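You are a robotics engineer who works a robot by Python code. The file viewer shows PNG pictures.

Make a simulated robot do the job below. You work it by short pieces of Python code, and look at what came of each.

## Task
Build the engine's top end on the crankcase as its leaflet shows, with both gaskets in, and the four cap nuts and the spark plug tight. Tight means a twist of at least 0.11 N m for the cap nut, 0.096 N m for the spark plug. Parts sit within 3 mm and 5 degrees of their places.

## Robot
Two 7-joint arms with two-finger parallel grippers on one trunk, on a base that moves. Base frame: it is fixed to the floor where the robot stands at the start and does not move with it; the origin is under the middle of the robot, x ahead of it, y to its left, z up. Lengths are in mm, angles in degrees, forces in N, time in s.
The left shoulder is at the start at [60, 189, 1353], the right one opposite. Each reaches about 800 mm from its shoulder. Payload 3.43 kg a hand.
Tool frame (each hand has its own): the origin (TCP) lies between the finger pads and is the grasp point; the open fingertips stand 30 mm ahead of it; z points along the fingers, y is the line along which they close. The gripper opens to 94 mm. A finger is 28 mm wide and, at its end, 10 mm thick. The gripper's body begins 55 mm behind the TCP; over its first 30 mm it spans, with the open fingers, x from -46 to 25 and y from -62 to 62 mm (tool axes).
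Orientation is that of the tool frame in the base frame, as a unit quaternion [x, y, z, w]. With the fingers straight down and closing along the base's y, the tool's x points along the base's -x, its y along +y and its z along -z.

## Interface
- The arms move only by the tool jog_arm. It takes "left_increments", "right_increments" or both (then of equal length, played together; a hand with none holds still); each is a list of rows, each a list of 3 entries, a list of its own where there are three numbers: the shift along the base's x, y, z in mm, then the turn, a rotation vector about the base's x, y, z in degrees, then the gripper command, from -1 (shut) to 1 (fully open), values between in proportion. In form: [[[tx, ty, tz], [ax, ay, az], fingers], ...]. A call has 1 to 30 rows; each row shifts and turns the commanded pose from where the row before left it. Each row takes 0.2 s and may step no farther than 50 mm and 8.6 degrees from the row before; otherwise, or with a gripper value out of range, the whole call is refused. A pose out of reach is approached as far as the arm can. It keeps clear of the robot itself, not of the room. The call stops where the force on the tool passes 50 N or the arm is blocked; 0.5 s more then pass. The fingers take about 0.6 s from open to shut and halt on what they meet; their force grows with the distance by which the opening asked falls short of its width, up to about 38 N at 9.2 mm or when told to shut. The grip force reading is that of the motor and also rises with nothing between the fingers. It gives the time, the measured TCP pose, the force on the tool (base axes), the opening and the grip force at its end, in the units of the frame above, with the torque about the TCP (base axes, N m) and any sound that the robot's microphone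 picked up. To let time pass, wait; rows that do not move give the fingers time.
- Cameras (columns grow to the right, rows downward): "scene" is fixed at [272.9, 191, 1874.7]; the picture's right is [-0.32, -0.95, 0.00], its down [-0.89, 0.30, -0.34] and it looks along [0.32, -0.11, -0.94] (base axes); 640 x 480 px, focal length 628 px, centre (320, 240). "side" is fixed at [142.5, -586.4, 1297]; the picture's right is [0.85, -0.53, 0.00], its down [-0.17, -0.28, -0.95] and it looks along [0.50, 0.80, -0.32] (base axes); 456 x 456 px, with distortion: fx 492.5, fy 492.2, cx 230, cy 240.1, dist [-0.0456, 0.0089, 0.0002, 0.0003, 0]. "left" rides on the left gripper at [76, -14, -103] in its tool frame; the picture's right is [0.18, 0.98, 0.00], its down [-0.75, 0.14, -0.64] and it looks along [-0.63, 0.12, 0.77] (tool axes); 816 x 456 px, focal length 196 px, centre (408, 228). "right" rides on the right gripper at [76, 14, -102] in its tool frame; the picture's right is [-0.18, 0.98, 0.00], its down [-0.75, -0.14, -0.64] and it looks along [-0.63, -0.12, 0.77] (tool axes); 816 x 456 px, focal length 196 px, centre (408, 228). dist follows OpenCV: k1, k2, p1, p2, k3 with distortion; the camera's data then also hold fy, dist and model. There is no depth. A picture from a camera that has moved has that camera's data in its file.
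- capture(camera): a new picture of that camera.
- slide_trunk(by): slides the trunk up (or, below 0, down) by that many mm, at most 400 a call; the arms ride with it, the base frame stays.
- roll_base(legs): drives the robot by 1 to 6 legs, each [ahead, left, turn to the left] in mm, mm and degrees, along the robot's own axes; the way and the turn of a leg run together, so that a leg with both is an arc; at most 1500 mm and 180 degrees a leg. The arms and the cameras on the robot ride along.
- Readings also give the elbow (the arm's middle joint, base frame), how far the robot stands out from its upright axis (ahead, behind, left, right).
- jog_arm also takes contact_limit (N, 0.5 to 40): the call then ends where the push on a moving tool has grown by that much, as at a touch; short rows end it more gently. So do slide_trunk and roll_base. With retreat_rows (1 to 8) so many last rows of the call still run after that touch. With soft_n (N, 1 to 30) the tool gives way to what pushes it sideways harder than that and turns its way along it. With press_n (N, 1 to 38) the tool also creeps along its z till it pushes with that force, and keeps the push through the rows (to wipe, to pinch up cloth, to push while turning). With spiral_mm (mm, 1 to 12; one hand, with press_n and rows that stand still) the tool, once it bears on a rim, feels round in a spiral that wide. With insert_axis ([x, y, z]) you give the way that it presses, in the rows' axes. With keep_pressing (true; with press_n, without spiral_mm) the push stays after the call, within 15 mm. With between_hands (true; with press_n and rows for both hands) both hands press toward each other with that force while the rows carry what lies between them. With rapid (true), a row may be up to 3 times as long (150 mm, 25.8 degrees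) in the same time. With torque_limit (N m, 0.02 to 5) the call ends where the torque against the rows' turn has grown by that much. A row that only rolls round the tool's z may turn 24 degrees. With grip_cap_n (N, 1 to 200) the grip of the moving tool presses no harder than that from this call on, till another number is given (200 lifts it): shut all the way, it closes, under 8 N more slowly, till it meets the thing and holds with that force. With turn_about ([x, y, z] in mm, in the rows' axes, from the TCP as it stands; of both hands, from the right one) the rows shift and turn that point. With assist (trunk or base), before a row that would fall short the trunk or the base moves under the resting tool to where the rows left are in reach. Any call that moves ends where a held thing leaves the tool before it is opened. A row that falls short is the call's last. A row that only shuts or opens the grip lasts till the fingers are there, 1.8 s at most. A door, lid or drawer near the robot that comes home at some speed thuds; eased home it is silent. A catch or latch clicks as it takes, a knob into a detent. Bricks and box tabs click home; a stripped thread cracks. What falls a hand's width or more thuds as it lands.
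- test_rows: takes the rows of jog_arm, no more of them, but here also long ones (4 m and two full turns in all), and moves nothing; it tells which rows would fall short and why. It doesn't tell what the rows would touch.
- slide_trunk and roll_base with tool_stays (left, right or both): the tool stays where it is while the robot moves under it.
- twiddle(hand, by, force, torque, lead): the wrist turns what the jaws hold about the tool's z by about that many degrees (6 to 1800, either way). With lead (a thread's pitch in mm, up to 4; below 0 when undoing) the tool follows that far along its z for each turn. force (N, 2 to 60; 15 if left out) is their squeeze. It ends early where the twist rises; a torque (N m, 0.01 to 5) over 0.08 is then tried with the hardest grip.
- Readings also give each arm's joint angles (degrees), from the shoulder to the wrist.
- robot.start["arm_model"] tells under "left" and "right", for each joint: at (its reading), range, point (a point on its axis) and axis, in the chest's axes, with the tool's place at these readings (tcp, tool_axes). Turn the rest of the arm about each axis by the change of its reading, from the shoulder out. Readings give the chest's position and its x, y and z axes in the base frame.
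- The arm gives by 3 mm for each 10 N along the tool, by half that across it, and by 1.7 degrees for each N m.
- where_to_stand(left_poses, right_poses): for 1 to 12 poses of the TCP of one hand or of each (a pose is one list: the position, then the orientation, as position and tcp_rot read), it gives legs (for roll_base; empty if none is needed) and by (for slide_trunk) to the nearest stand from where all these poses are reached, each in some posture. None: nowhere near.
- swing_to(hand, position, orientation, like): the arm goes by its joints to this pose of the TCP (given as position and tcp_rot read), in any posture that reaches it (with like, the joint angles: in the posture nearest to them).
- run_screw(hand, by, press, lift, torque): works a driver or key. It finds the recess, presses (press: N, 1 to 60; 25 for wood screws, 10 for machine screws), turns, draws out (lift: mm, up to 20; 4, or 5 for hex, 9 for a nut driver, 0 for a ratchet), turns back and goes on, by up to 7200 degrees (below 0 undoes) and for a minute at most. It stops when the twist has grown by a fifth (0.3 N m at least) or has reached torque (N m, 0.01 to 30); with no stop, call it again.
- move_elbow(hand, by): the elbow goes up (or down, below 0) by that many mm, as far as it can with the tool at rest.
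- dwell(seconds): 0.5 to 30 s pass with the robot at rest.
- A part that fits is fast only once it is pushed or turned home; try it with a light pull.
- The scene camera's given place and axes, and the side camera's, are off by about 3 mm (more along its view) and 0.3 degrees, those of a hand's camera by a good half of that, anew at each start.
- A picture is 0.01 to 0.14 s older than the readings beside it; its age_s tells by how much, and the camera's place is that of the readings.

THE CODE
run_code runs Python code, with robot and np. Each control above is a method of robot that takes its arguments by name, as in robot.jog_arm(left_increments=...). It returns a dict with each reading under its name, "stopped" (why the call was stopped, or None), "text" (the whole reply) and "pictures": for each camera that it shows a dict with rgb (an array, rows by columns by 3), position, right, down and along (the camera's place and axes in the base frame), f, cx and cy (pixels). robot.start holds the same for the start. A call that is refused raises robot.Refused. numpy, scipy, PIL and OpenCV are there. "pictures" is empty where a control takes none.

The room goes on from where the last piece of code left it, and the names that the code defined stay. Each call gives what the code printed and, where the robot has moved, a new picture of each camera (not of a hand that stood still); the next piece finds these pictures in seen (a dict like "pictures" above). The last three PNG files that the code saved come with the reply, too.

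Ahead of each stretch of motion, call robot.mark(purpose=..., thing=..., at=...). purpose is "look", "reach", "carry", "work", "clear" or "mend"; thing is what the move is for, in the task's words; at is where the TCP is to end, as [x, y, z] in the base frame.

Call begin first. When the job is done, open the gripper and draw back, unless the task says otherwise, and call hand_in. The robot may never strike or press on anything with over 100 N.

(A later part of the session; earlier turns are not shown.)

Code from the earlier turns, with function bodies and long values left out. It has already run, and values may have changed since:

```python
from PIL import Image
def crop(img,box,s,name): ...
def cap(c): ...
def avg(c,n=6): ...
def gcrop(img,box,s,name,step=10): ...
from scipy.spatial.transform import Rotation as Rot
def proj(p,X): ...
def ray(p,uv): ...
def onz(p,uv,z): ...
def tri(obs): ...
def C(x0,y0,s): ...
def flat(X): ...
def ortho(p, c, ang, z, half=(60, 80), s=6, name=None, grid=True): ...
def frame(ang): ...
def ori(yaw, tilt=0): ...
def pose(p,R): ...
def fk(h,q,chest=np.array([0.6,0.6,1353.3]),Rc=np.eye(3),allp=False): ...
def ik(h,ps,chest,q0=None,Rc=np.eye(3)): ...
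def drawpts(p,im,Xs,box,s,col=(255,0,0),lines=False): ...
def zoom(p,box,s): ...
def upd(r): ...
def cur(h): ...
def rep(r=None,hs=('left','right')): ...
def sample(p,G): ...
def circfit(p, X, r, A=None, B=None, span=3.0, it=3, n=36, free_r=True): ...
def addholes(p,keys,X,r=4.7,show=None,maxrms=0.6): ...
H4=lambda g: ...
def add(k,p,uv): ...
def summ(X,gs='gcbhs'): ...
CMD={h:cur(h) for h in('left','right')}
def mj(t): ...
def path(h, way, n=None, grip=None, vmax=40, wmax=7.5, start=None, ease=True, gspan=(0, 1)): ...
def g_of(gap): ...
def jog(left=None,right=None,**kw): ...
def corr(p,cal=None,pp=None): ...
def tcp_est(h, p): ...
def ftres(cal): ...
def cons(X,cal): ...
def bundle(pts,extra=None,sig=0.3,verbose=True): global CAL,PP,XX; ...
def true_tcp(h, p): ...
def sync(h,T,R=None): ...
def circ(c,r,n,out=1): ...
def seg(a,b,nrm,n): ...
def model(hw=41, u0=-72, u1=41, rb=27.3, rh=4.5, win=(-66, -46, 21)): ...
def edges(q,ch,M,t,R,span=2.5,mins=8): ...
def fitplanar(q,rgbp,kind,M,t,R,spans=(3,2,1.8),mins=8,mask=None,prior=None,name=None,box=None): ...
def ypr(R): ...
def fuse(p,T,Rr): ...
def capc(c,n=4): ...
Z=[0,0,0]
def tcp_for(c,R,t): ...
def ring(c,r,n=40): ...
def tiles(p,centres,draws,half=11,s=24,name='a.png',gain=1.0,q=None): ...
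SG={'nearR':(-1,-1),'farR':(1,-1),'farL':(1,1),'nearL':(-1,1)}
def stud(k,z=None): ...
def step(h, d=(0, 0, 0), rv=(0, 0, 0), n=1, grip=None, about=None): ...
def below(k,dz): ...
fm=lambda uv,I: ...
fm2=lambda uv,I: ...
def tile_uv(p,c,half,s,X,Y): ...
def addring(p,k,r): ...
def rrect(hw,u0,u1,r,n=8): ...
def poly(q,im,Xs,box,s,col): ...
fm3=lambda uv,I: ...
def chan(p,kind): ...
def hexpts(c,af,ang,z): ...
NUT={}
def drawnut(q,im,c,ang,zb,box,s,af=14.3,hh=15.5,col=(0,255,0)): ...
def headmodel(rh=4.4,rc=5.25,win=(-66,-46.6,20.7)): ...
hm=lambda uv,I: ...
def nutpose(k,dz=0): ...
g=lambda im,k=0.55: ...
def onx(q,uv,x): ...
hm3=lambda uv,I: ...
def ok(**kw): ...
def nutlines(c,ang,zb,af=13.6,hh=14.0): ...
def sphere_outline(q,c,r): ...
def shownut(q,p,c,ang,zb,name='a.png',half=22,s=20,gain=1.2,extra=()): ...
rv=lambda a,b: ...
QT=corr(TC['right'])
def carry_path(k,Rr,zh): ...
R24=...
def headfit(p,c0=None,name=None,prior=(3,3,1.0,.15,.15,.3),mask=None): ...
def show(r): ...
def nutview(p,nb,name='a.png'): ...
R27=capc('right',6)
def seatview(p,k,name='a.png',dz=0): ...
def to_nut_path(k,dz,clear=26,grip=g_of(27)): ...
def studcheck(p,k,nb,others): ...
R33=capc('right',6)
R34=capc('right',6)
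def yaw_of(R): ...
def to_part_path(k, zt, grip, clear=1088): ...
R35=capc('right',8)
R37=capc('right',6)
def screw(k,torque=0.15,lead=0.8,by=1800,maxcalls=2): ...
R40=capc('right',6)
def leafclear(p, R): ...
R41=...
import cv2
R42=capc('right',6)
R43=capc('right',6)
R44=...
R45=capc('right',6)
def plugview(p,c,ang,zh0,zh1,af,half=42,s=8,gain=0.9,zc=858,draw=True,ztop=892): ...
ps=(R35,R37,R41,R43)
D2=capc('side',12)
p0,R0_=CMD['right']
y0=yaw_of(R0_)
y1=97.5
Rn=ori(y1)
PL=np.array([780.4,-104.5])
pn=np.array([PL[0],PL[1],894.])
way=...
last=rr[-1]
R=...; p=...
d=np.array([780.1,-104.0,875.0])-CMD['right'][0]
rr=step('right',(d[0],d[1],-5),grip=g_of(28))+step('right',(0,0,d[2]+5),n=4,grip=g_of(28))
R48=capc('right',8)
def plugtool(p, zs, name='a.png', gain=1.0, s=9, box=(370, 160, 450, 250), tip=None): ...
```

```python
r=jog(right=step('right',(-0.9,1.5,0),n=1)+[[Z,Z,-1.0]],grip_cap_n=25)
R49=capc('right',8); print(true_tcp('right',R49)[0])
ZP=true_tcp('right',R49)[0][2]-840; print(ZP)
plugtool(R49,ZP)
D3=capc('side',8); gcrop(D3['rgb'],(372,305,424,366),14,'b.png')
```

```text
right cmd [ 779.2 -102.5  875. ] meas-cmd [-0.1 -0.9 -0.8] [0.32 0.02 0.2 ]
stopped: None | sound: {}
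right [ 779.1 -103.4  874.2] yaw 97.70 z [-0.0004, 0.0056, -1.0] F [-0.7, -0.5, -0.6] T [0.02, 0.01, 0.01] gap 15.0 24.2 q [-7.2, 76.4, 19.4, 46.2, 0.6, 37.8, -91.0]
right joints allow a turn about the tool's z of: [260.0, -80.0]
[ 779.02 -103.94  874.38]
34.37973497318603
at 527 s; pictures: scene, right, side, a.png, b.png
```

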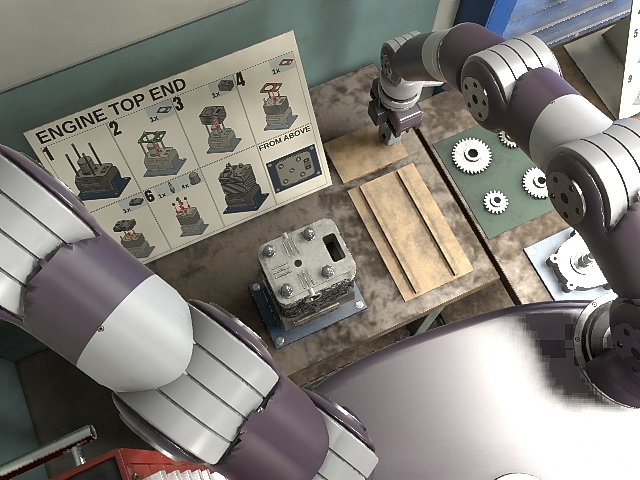

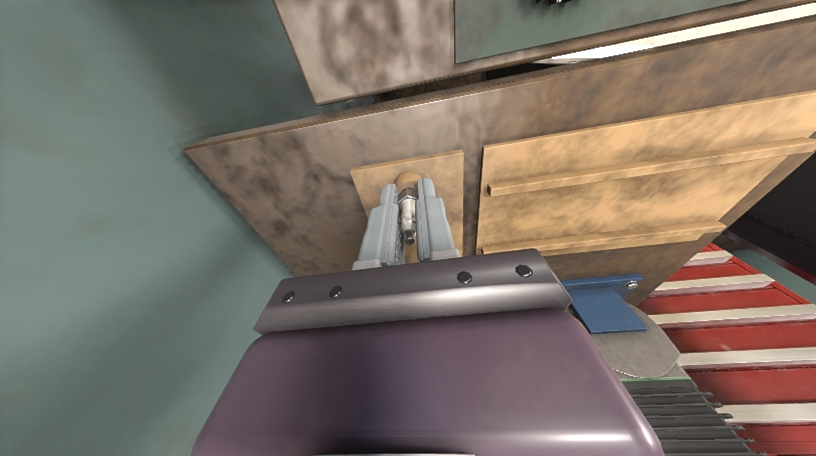

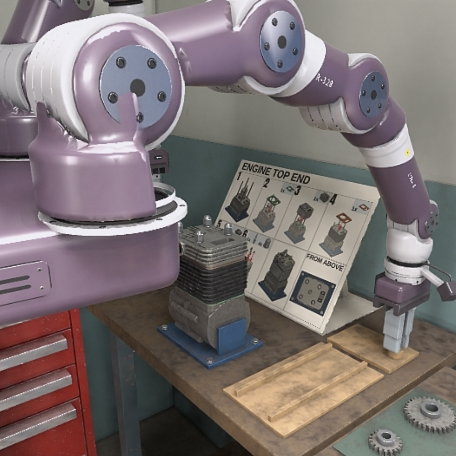

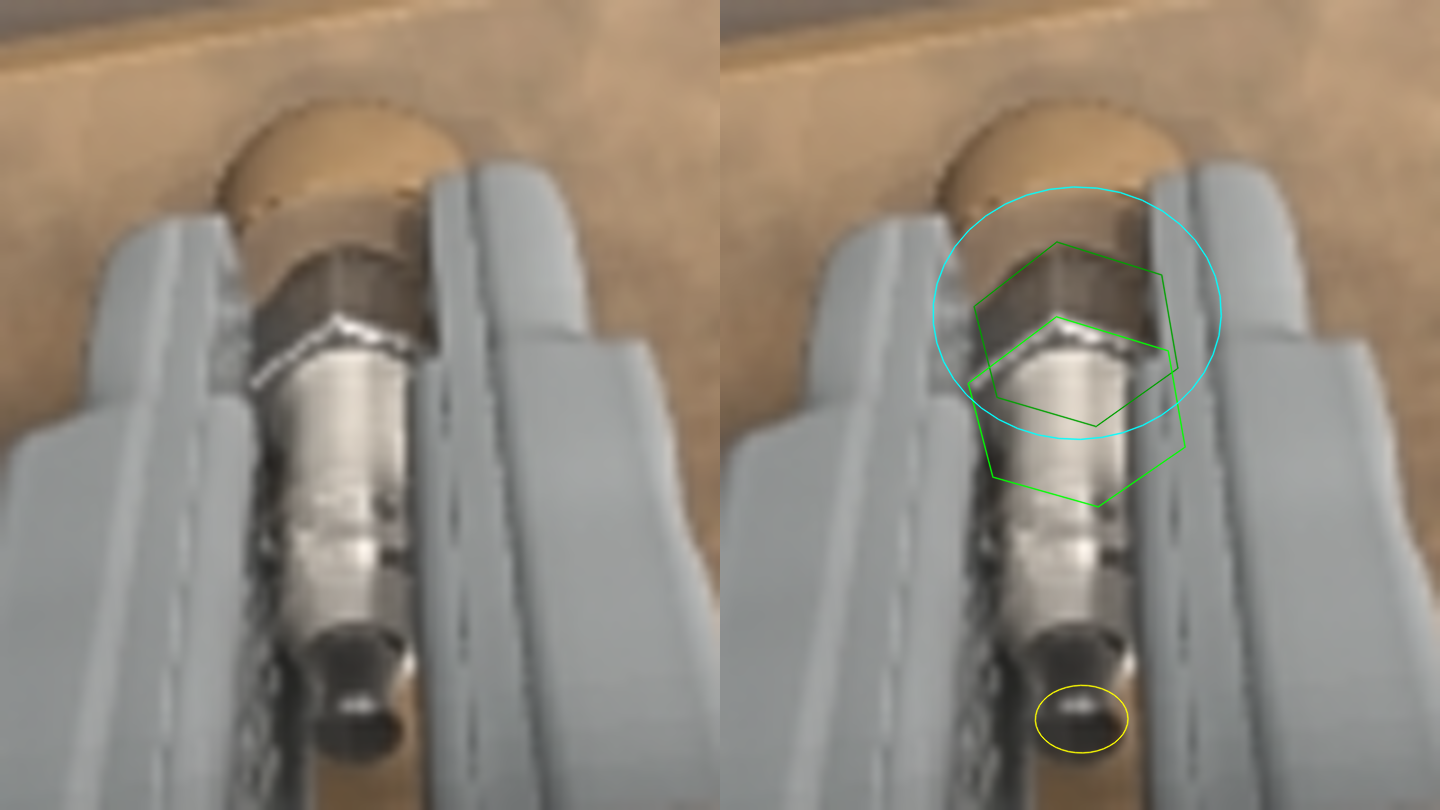

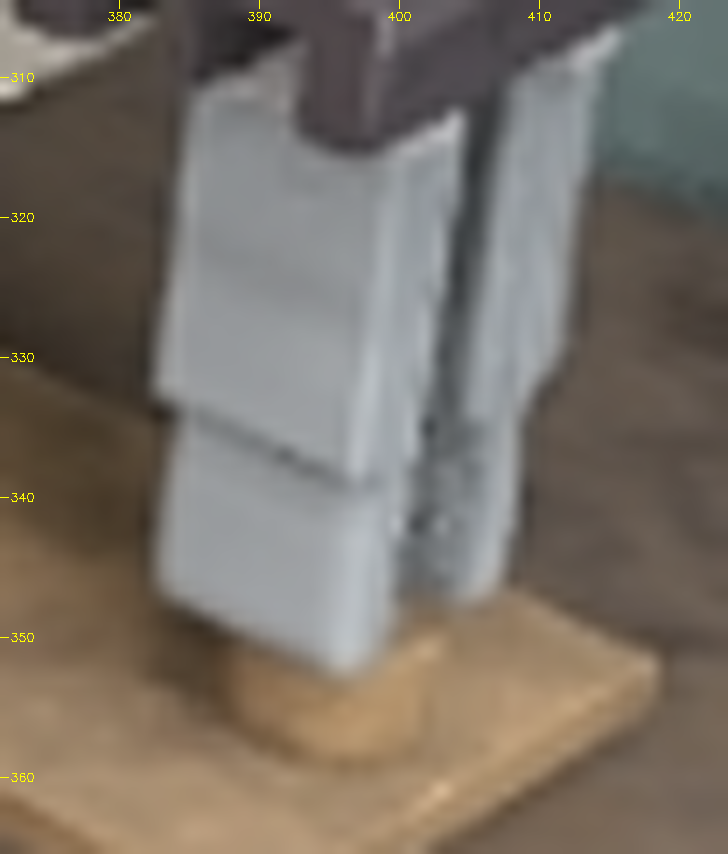

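```python
p0,R0_=CMD['right']; HC=np.array([539.4,142.8]); tgt=np.array([HC[0],HC[1],1024.4+ZP+14+8]); Rr=ori(97)
lift=[[[0,0,z],Z,-1.0] for z in(3,6,10,16)]
p1=p0+[0,0,35]
way=[(p1+[-8,4,60],R0_),(np.array([680,-25,1090]),Rr),(np.array([560,95,1112]),Rr),(tgt,Rr)]
rr=path('right',way,vmax=34,start=(p1,R0_),ease=False)
last=rr[-1]; rr=lift+rr[:-1]+[[(np.array(last[0])*f).tolist(),(np.array(last[1])*f).tolist(),last[2]] for f in(0.5,0.33,0.17)]
p,R=CMD['right']; mc=[]
for w in rr:
    p=p+np.array(w[0]); R=Rot.from_rotvec(np.radians(w[1]))*R; print(p.round(0),round(yaw_of(R)),round(leafclear(p,R)),'tip',round(p[2]-49),'to nuts',round(min(np.linalg.norm(p[:2]-stud(k)[:2]) for k in SG)))
OKP=ok(right_increments=rr)
```

```text
[ 779. -102.  878.] 98 83 tip 829 to nuts 299
[ 779. -102.  884.] 98 83 tip 835 to nuts 299
[ 779. -102.  894.] 98 83 tip 845 to nuts 299
[ 779. -102.  910.] 98 83 tip 861 to nuts 299
[ 776. -101.  944.] 98 82 tip 895 to nuts 296
[770. -98. 974.] 97 82 tip 925 to nuts 289
[ 759.  -90. 1004.] 97 85 tip 955 to nuts 276
[ 742.  -77. 1032.] 97 94 tip 983 to nuts 255
[ 722.  -61. 1058.] 97 112 tip 1009 to nuts 229
[ 700.  -42. 1079.] 97 133 tip 1030 to nuts 202
[ 679.  -24. 1090.] 97 149 tip 1041 to nuts 174
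[ 656.   -5. 1097.] 97 168 tip 1048 to nuts 145
[ 631.   18. 1103.] 97 190 tip 1054 to nuts 113
[ 605.   41. 1108.] 97 213 tip 1059 to nuts 80
[ 581.   66. 1111.] 97 232 tip 1062 to nuts 49
[ 562.   91. 1112.] 97 247 tip 1063 to nuts 27
[ 549.  116. 1103.] 97 252 tip 1054 to nuts 25
[ 544.  130. 1092.] 97 250 tip 1043 to nuts 33
[ 541.  138. 1085.] 97 248 tip 1036 to nuts 40
[ 539.  143. 1081.] 97 247 tip 1032 to nuts 43
every row is in reach
at 527 s; pictures: scene, side
```

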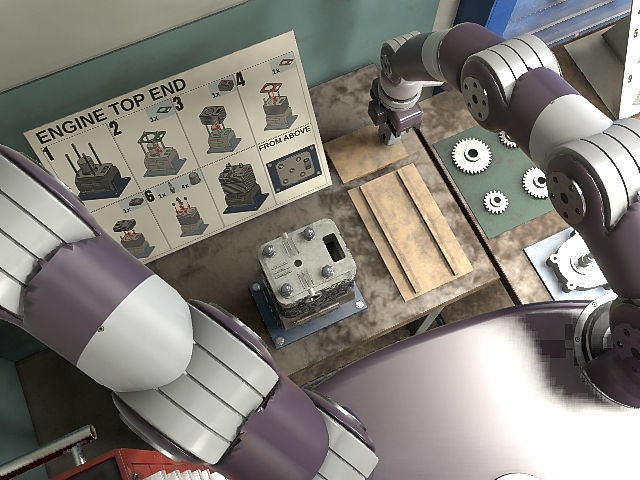

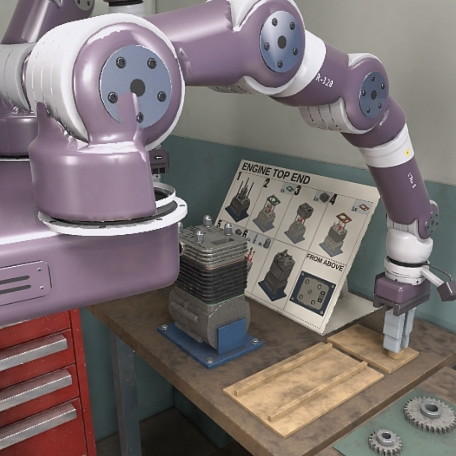

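```python
robot.mark(purpose='carry',thing='spark plug',at=[539.4,142.8,1064])
r=jog(right=rr)
R50=capc('right',8); Tt,Rt=true_tcp('right',R50); t,R=headfit(R50,prior=(3,3,3,.15,.15,.3)); print(Tt,t,Tt-t)
plugtool(R50,ZP,box=(370,150,450,250),s=8,tip=13,gain=1.2)
D4=capc('side',10); gcrop(D4['rgb'],(175,195,245,260),13,'b.png')
```

```text
right cmd [ 539.4   142.8  1080.78] meas-cmd [ 0.7  -0.7   1.22] [0.4  0.11 0.22]
stopped: None | sound: {}
right [ 540.1  142.1 1082. ] yaw 97.22 z [-0.0019, 0.007, -1.0] F [0.2, -0.2, 0.0] T [0.04, 0.0, 0.02] gap 15.0 24.2 q [-49.7, 25.1, 31.5, 88.3, 0.6, 34.8, -48.0]
right joints allow a turn about the tool's z of: [220.0, -120.0]
fit n 43 rms px 0.24 bias -0.34 groups [-0.3, None, None, None, None, -0.18, -0.21, -0.27, -0.23]
[ 539.84  141.79 1081.63] [ 539.01  143.61 1023.56] [ 0.84 -1.82 58.07]
at 532 s; pictures: scene, right, side, a.png, b.png
```

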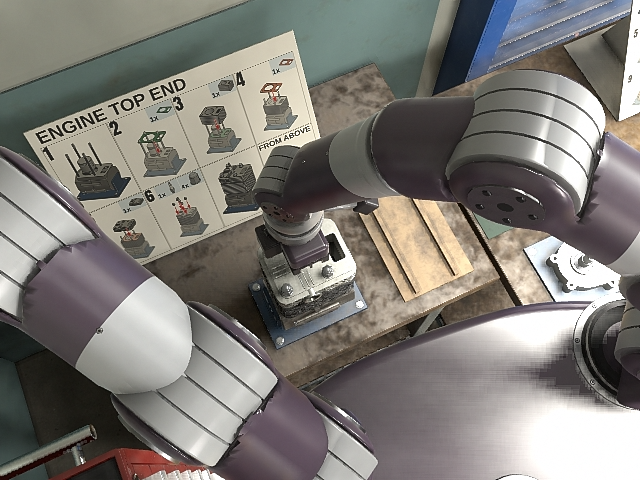

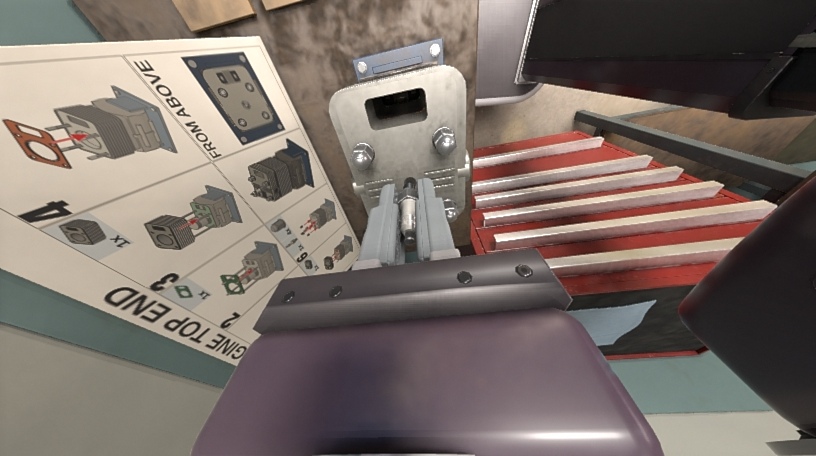

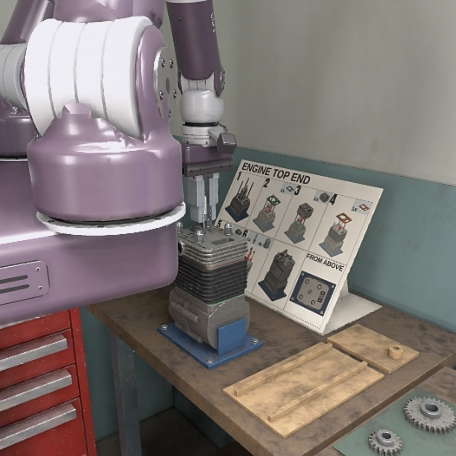

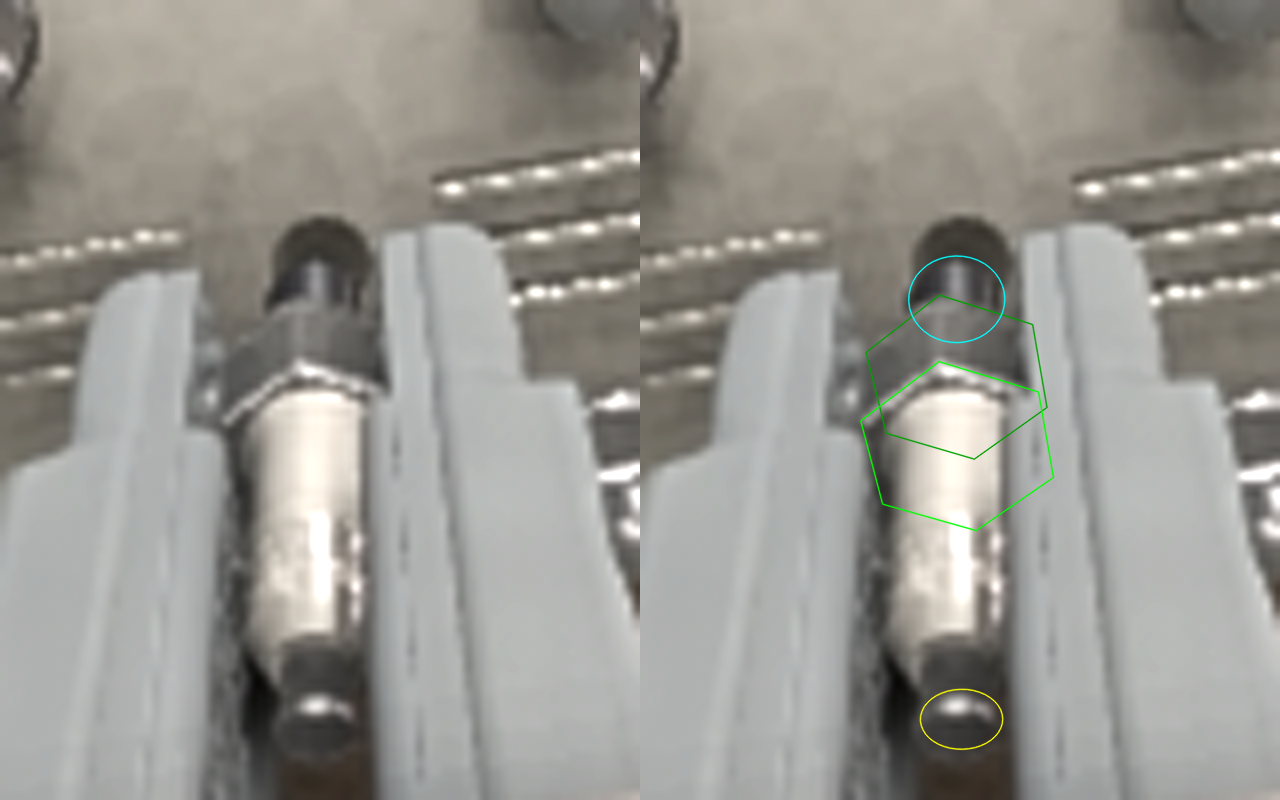

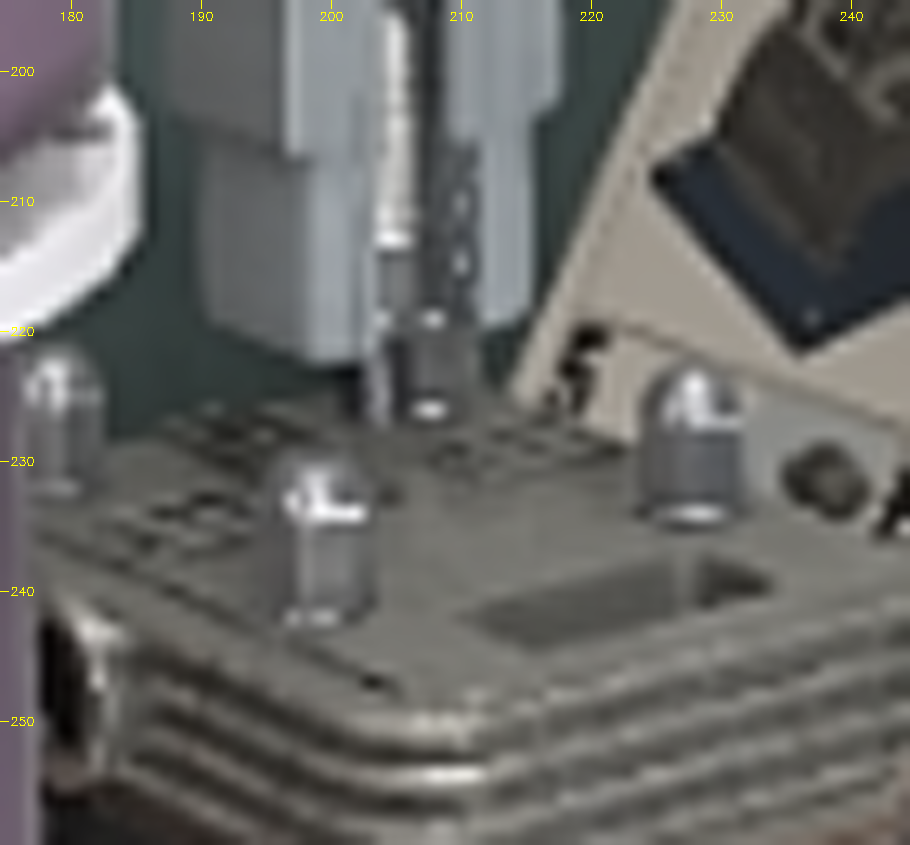

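```python
q=corr(R50); box=(392,168,428,204); s=20
a=np.clip(zoom(R50,box,s)*1.5,0,255).astype(np.uint8); b=a.copy()
poly(q,b,ring(t,5.25),box,s,(255,0,0)); poly(QT,b,ring([0,0,46.5],4.9),box,s,(0,255,255)); poly(QT,b,ring([0,0,58.07],5.25),box,s,(255,255,0))
Image.fromarray(np.hstack([a,b])).save('a.png')
print(Tt+Rt.apply([0,0,46.5]),t)
for p in (R44,R45,R40):
    tt,RR=headfit(p,prior=(3,3,3,.15,.15,.3)); print(tt)
tt,RR=headfit(R45,prior=(3,3,3,.15,.15,.3)); q=corr(R45); u=proj(q,tt)[0]; box=(int(u[0])-14,int(u[1])-14,int(u[0])+14,int(u[1])+14)
b=np.clip(zoom(R45,box,s)*1.3,0,255).astype(np.uint8); poly(q,b,ring(tt,5.25),box,s,(255,0,0)); Image.fromarray(b).save('b.png')
```

```text
[ 539.72  142.1  1035.13] [ 539.01  143.61 1023.56]
fit n 48 rms px 0.11 bias -0.31 groups [-0.21, None, None, None, None, -0.15, -0.16, -0.17, -0.18]
[ 538.91  143.15 1024.17]
fit n 48 rms px 0.12 bias -0.37 groups [-0.23, None, None, None, None, -0.14, -0.22, -0.22, -0.19]
[ 539.49  142.68 1023.76]
fit n 48 rms px 0.13 bias -0.26 groups [-0.22, None, None, None, None, -0.16, -0.17, -0.24, -0.15]
[ 539.62  143.01 1024.39]
fit n 48 rms px 0.12 bias -0.37 groups [-0.23, None, None, None, None, -0.14, -0.22, -0.22, -0.19]
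at 532 s; pictures: a.png, b.png
```

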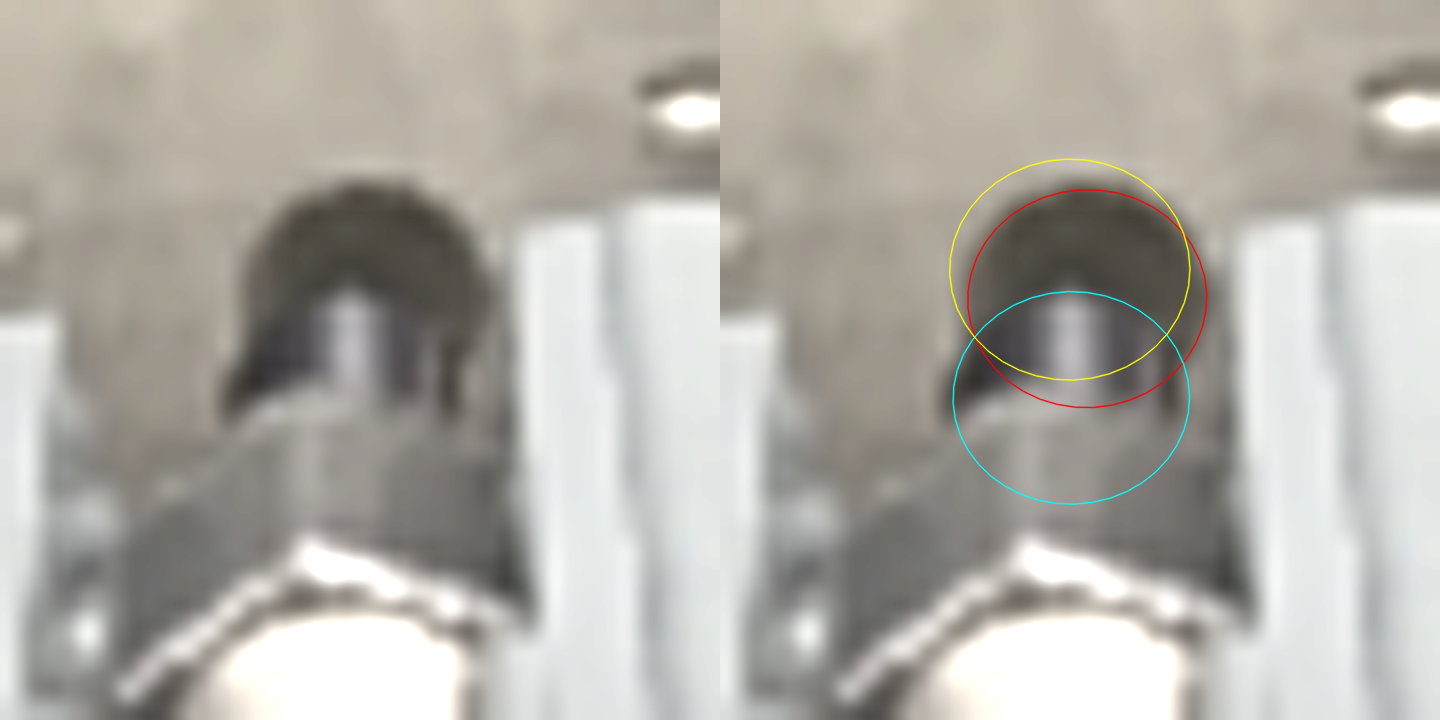

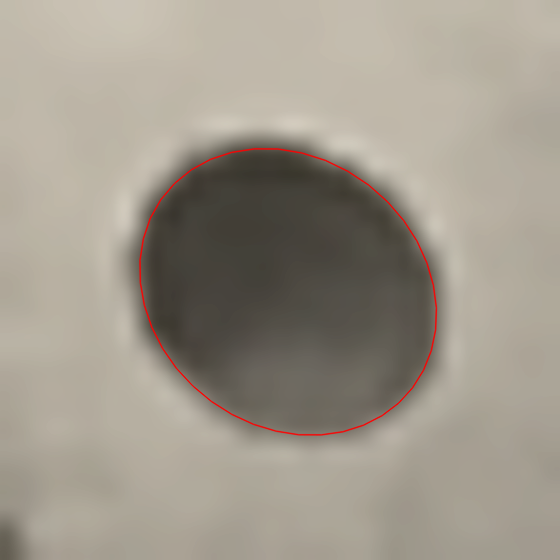

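```python
r=jog(right=step('right',(-0.7,1.1,-5),(-0.2,0,0))+step('right',(0,0,-2.5)))
R51=capc('right',8); Tt,Rt=true_tcp('right',R51); t,R=headfit(R51,prior=(3,3,3,.15,.15,.3)); tip=Tt+Rt.apply([0,-0.15,46.5]); print(Tt,t,'tip-hole',tip-t)
q=corr(R51); box=(392,168,428,204); s=20
a=np.clip(zoom(R51,box,s)*1.5,0,255).astype(np.uint8); b=a.copy()
poly(q,b,ring(t,5.4),box,s,(255,0,0)); poly(QT,b,ring([0,0,46.5],4.9),box,s,(0,255,255)); poly(QT,b,ring([0,0,(Tt-t)[2]],5.4),box,s,(255,255,0))
Image.fromarray(np.hstack([a,b])).save('a.png')
```

```text
right cmd [ 538.7   143.9  1073.28] meas-cmd [-0.3  -1.8  -1.98] [0.6  0.11 0.22]
stopped: None | sound: {}
right [ 538.4  142.1 1071.3] yaw 97.22 z [-0.0019, 0.007, -1.0] F [0.8, 1.1, 0.0] T [-0.01, -0.01, 0.01] gap 15.0 24.6 q [-49.9, 26.1, 32.0, 87.9, 0.6, 33.7, -47.7]
right joints allow a turn about the tool's z of: [220.0, -120.0]
fit n 38 rms px 0.13 bias -0.31 groups [-0.29, None, None, None, None, -0.15, -0.18, -0.29, -0.21]
[ 539.01  142.61 1072.36] [ 539.07  143.03 1022.84] tip-hole [ 0.   -0.11  3.02]
at 533 s; pictures: scene, right, side, a.png
```

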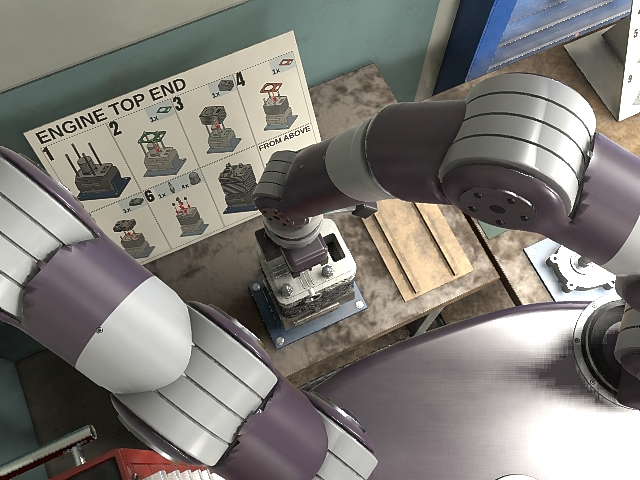

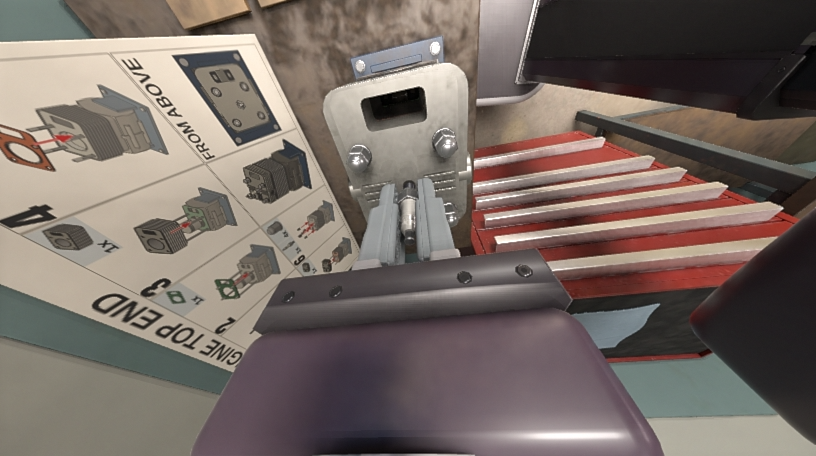

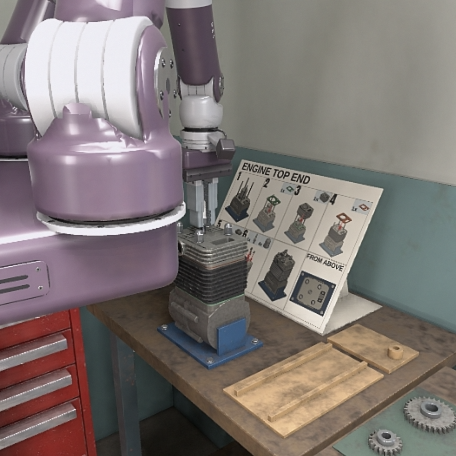

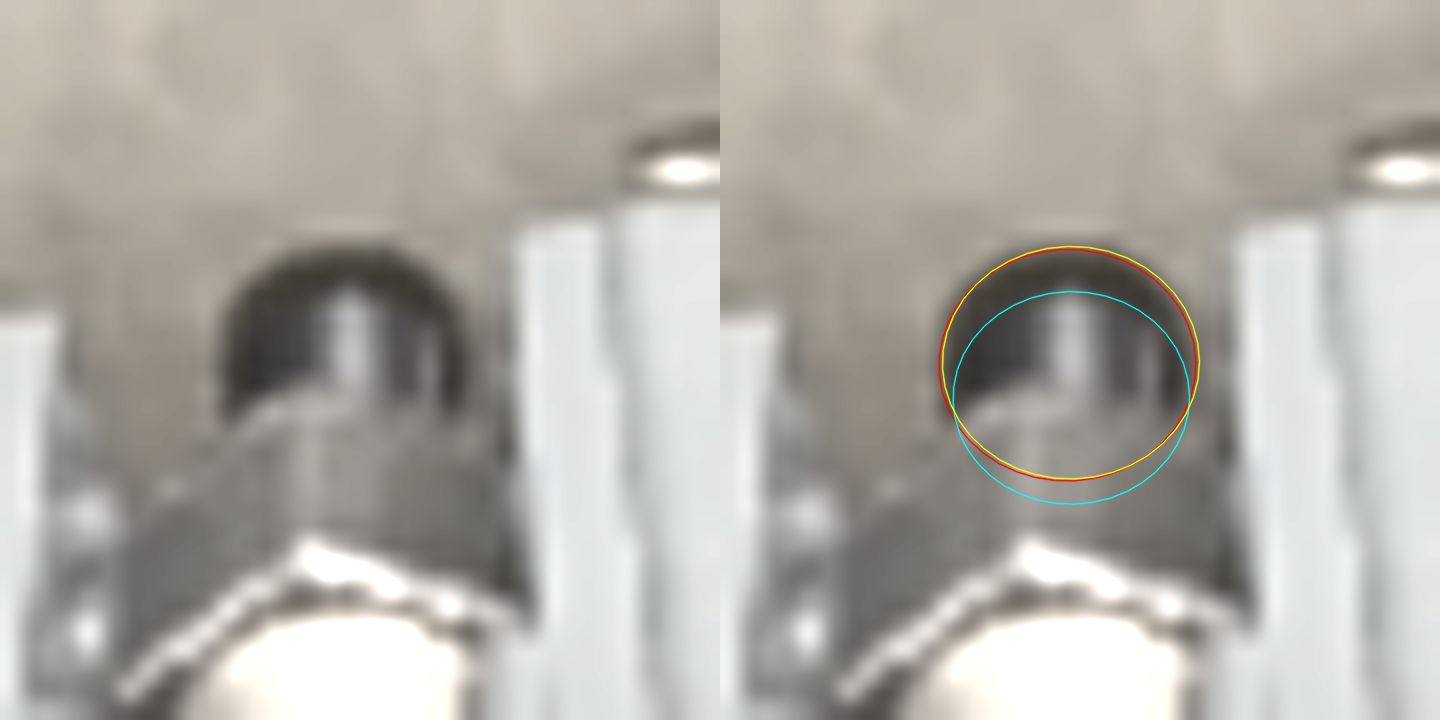

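```python
r=jog(right=step('right',(0,-0.2,-13.5),n=10),contact_limit=4)
R52=capc('right',8); Tt,Rt=true_tcp('right',R52); t,R=headfit(R52,prior=(3,3,3,.15,.15,.3)); print(Tt,t,Tt-t,'shoulder over head',(Tt-t)[2]-ZP)
plugtool(R52,ZP,box=(370,150,450,250),s=8,tip=12,gain=1.2)
```

```text
right cmd [ 539.4  142.5 1062.3] meas-cmd [0. 0. 0.] [0. 0. 0.]
stopped: stopped in row 10 (right hand): the force on the tool changed by as much as was asked; the commanded pose now lies on the row's line, as far along as the tool got | sound: {}
right [ 539.4  142.5 1062.3] yaw 97.22 z [-0.0005, 0.0085, -1.0] F [1.2, 1.9, 0.0] T [0.05, -0.04, 0.02] gap 15.0 24.0 q [-50.0, 27.3, 32.6, 87.4, 0.6, 32.2, -47.7]
right joints allow a turn about the tool's z of: [220.0, -120.0]
stopped in row 10 (right hand): the force on the tool changed by as much as was asked; the commanded pose now lies on the row's line, as far along as the tool got
fit n 28 rms px 0.39 bias -0.39 groups [-0.87, None, None, None, None, -0.16, -0.2, -0.26, -0.2]
[ 539.54  142.85 1062.43] [ 539.67  143.06 1024.23] [-0.13 -0.21 38.19] shoulder over head 3.81383353937872
at 535 s; pictures: scene, right, side, a.png
```

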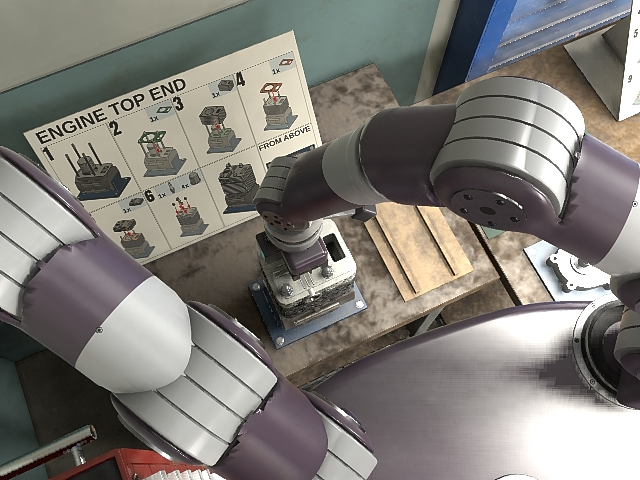

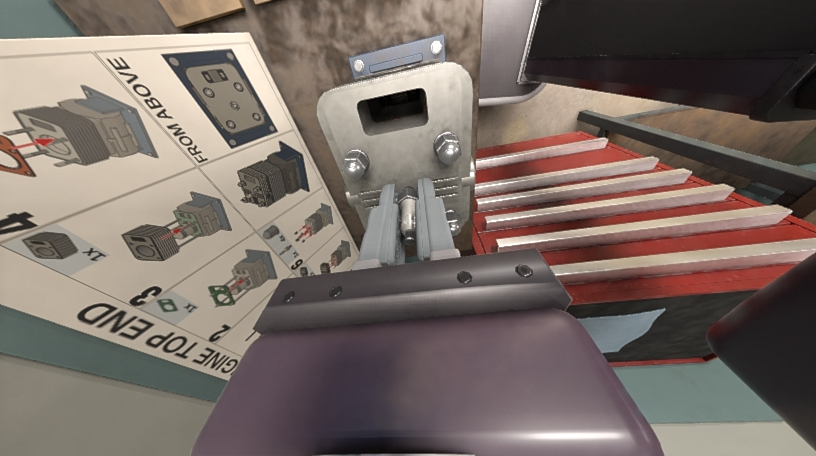

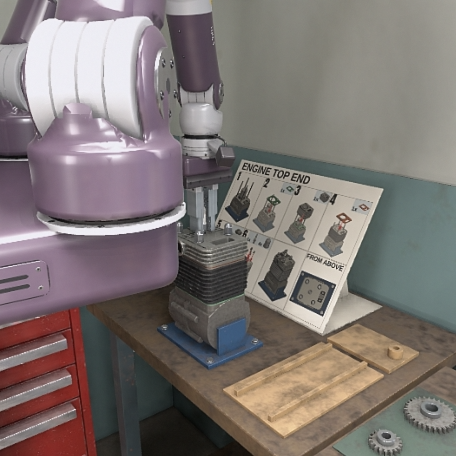

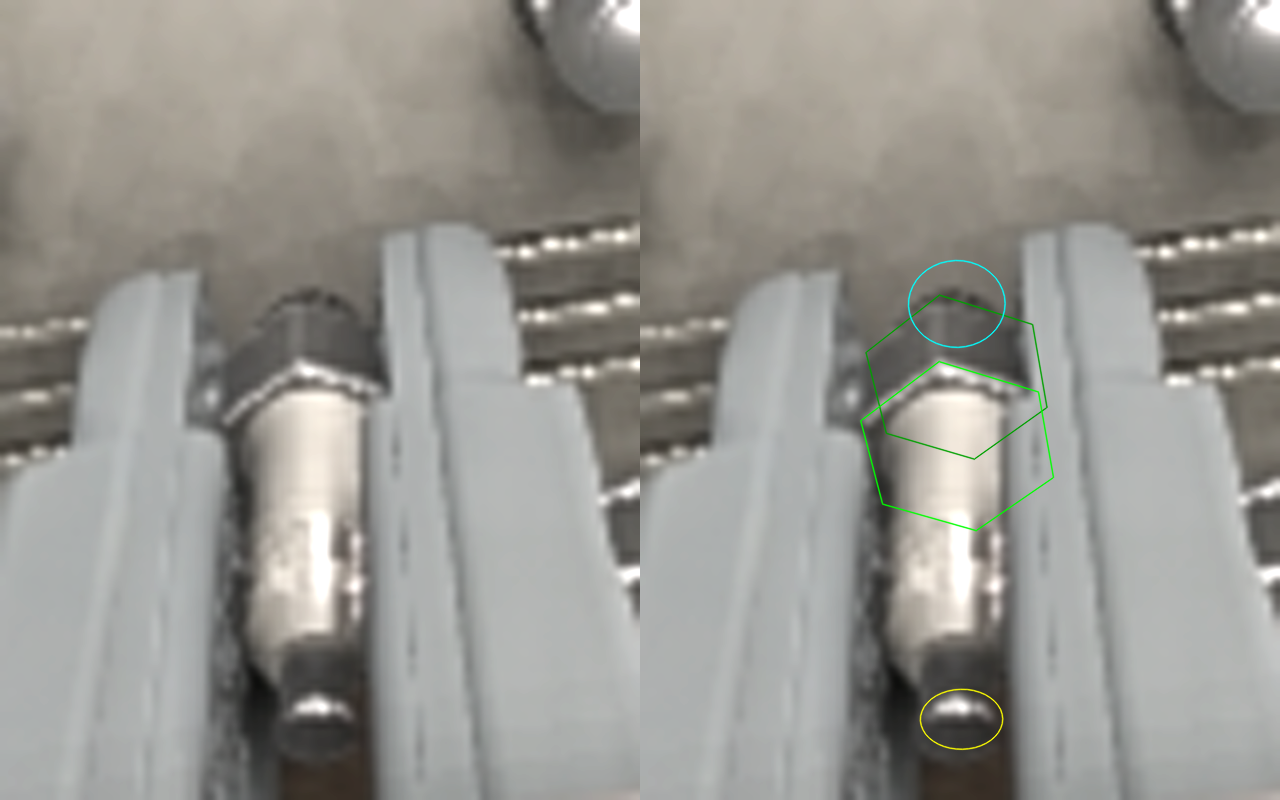

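```python
robot.mark(purpose='work',thing='spark plug',at=[539.5,142.8,1059])
r=screw('pl',torque=0.135,lead=0.8)
R53=capc('right',8); Tt,Rt=true_tcp('right',R53); t,R=headfit(R53,prior=(3,3,3,.15,.15,.3)); print(Tt,t,Tt-t)
plugtool(R53,(Tt-t)[2],box=(370,150,450,250),s=8,tip=0,gain=1.2)
D5=capc('side',10); gcrop(D5['rgb'],(175,195,245,260),13,'b.png')
```

```text
time_s: 598.9
right_position: [538.6, 141.8, 1058.7]
right_tcp_rot: [0.785, 0.619, -0.001, 0.003]
right_wrist_force: [0.1, 0.5, 0.7]
right_mean force: [0.08, -0.2, -0.15]
right_ft_torque: [0.01, 0.0, 0.0]
right_finger_gap: 25.3
right_finger_force: 0.1
right_joint angles: [-50.1, 28.2, 32.3, 87.2, -0.4, 32.5, 154.0]
chest position: [219.6, 22.1, 1286.5]
fingers rolled: 1280.0
strokes: 8
time_s: 620.1
right_position: [539.2, 142.3, 1057.9]
right_tcp_rot: [0.186, 0.983, -0.002, 0.0]
right_wrist_force: [0.3, -0.3, -0.5]
right_mean force: [-0.4, -0.39, -0.18]
right_ft_torque: [0.0, -0.02, 0.02]
right_finger_gap: 25.3
right_finger_force: 0.0
right_joint angles: [-50.1, 28.5, 32.1, 87.2, -0.4, 32.1, 71.9]
chest position: [219.5, 22.1, 1286.5]
fingers rolled: 129.0
strokes: 3
stopped: the twist at the wrist rose to the torque asked for
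total 1409.0 | the twist at the wrist rose to the torque asked for
fit n 10 rms px 0.04 bias 0.05 groups [None, None, None, None, None, 0.08, 0.06, None, 0.04]
[ 540.22  142.39 1058.02] [ 540.07  141.85 1025.07] [ 0.14  0.54 32.95]
at 620 s; pictures: scene, right, side, a.png, b.png
```

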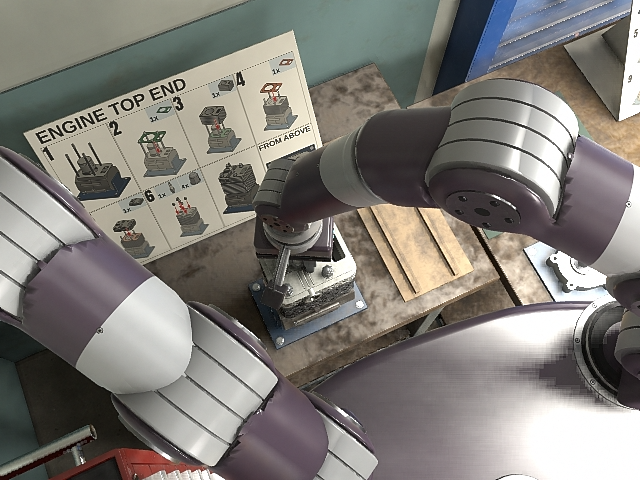

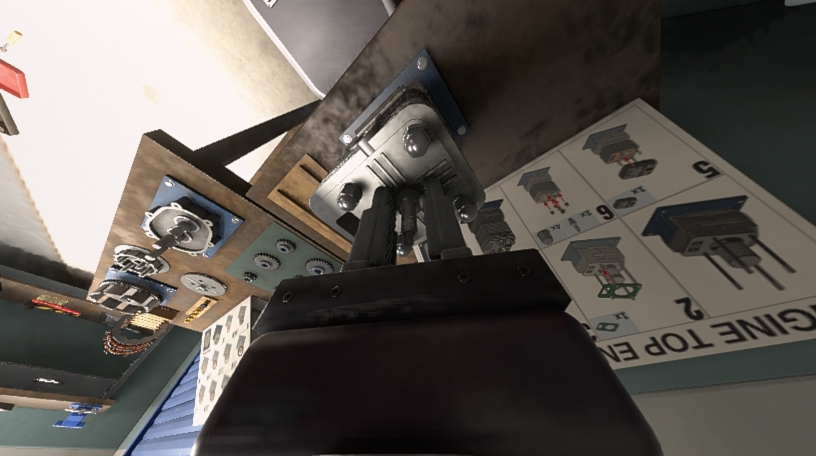

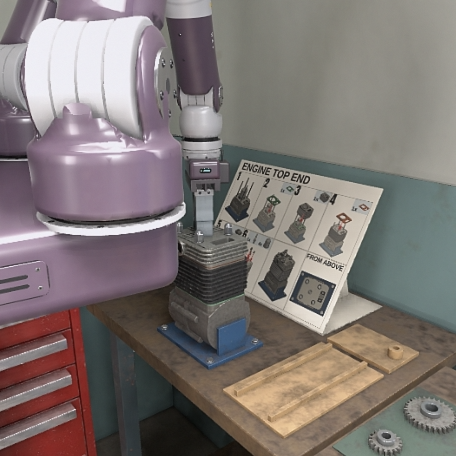

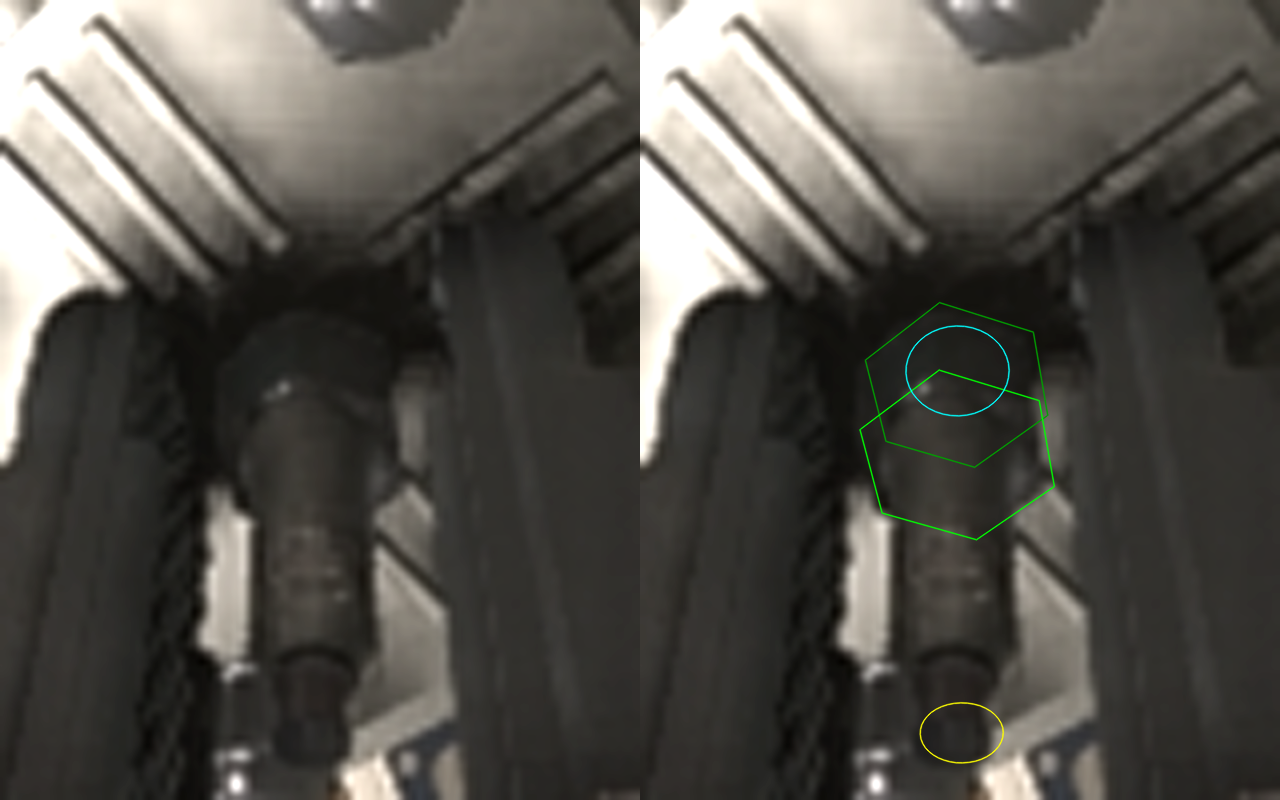

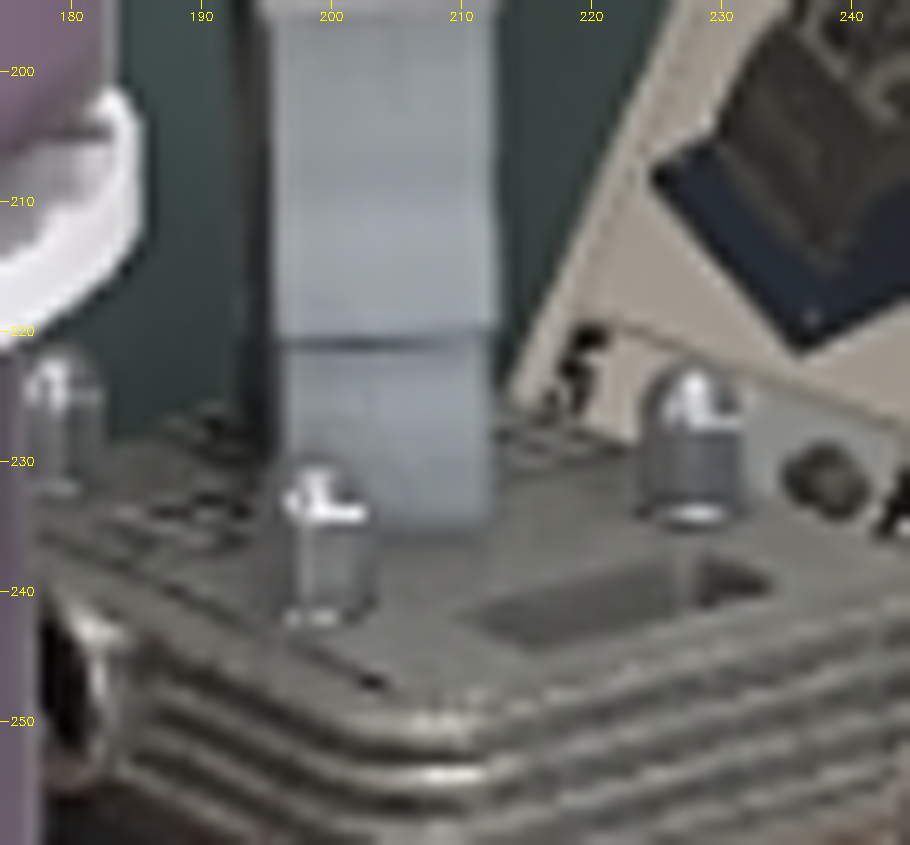

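```python
import io,contextlib
def hf(p):
    with contextlib.redirect_stdout(io.StringIO()): return headfit(p,prior=(3,3,3,.15,.15,.3))
def rect(p,z=0,ext=45,s=10):
    t,R=hf(p); q=corr(p); g=np.arange(-ext,ext,1/s); X,Y=np.meshgrid(g,-g)
    W=t+R.apply(np.c_[X.ravel(),Y.ravel(),np.full(X.size,z)]); u=proj(q,W).reshape(X.shape+(2,)).astype(np.float32)
    return cv2.remap(p['rgb'].astype(np.float32),u[...,0]-0.5,u[...,1]-0.5,cv2.INTER_CUBIC), R.inv().apply(q['position']-t)
ims=[]
for p in (R24,R27,R45,R33,R34,R40):
    im,c=rect(p,ext=42,s=6); print(c.round(1)); ims.append(np.clip(im*1.1,0,255).astype(np.uint8))
Image.fromarray(np.vstack([np.hstack(ims[:3]),np.hstack(ims[3:])])).save('a.png')
```

```text
[ 30.3 -47.9 151.3]
[ -6.9 -37.5 137. ]
[-44.  -48.  137.6]
[  7.   38.6 132.3]
[  7.8  39.1 134.7]
[-47.  -48.5 135.3]
at 620 s; pictures: a.png
```

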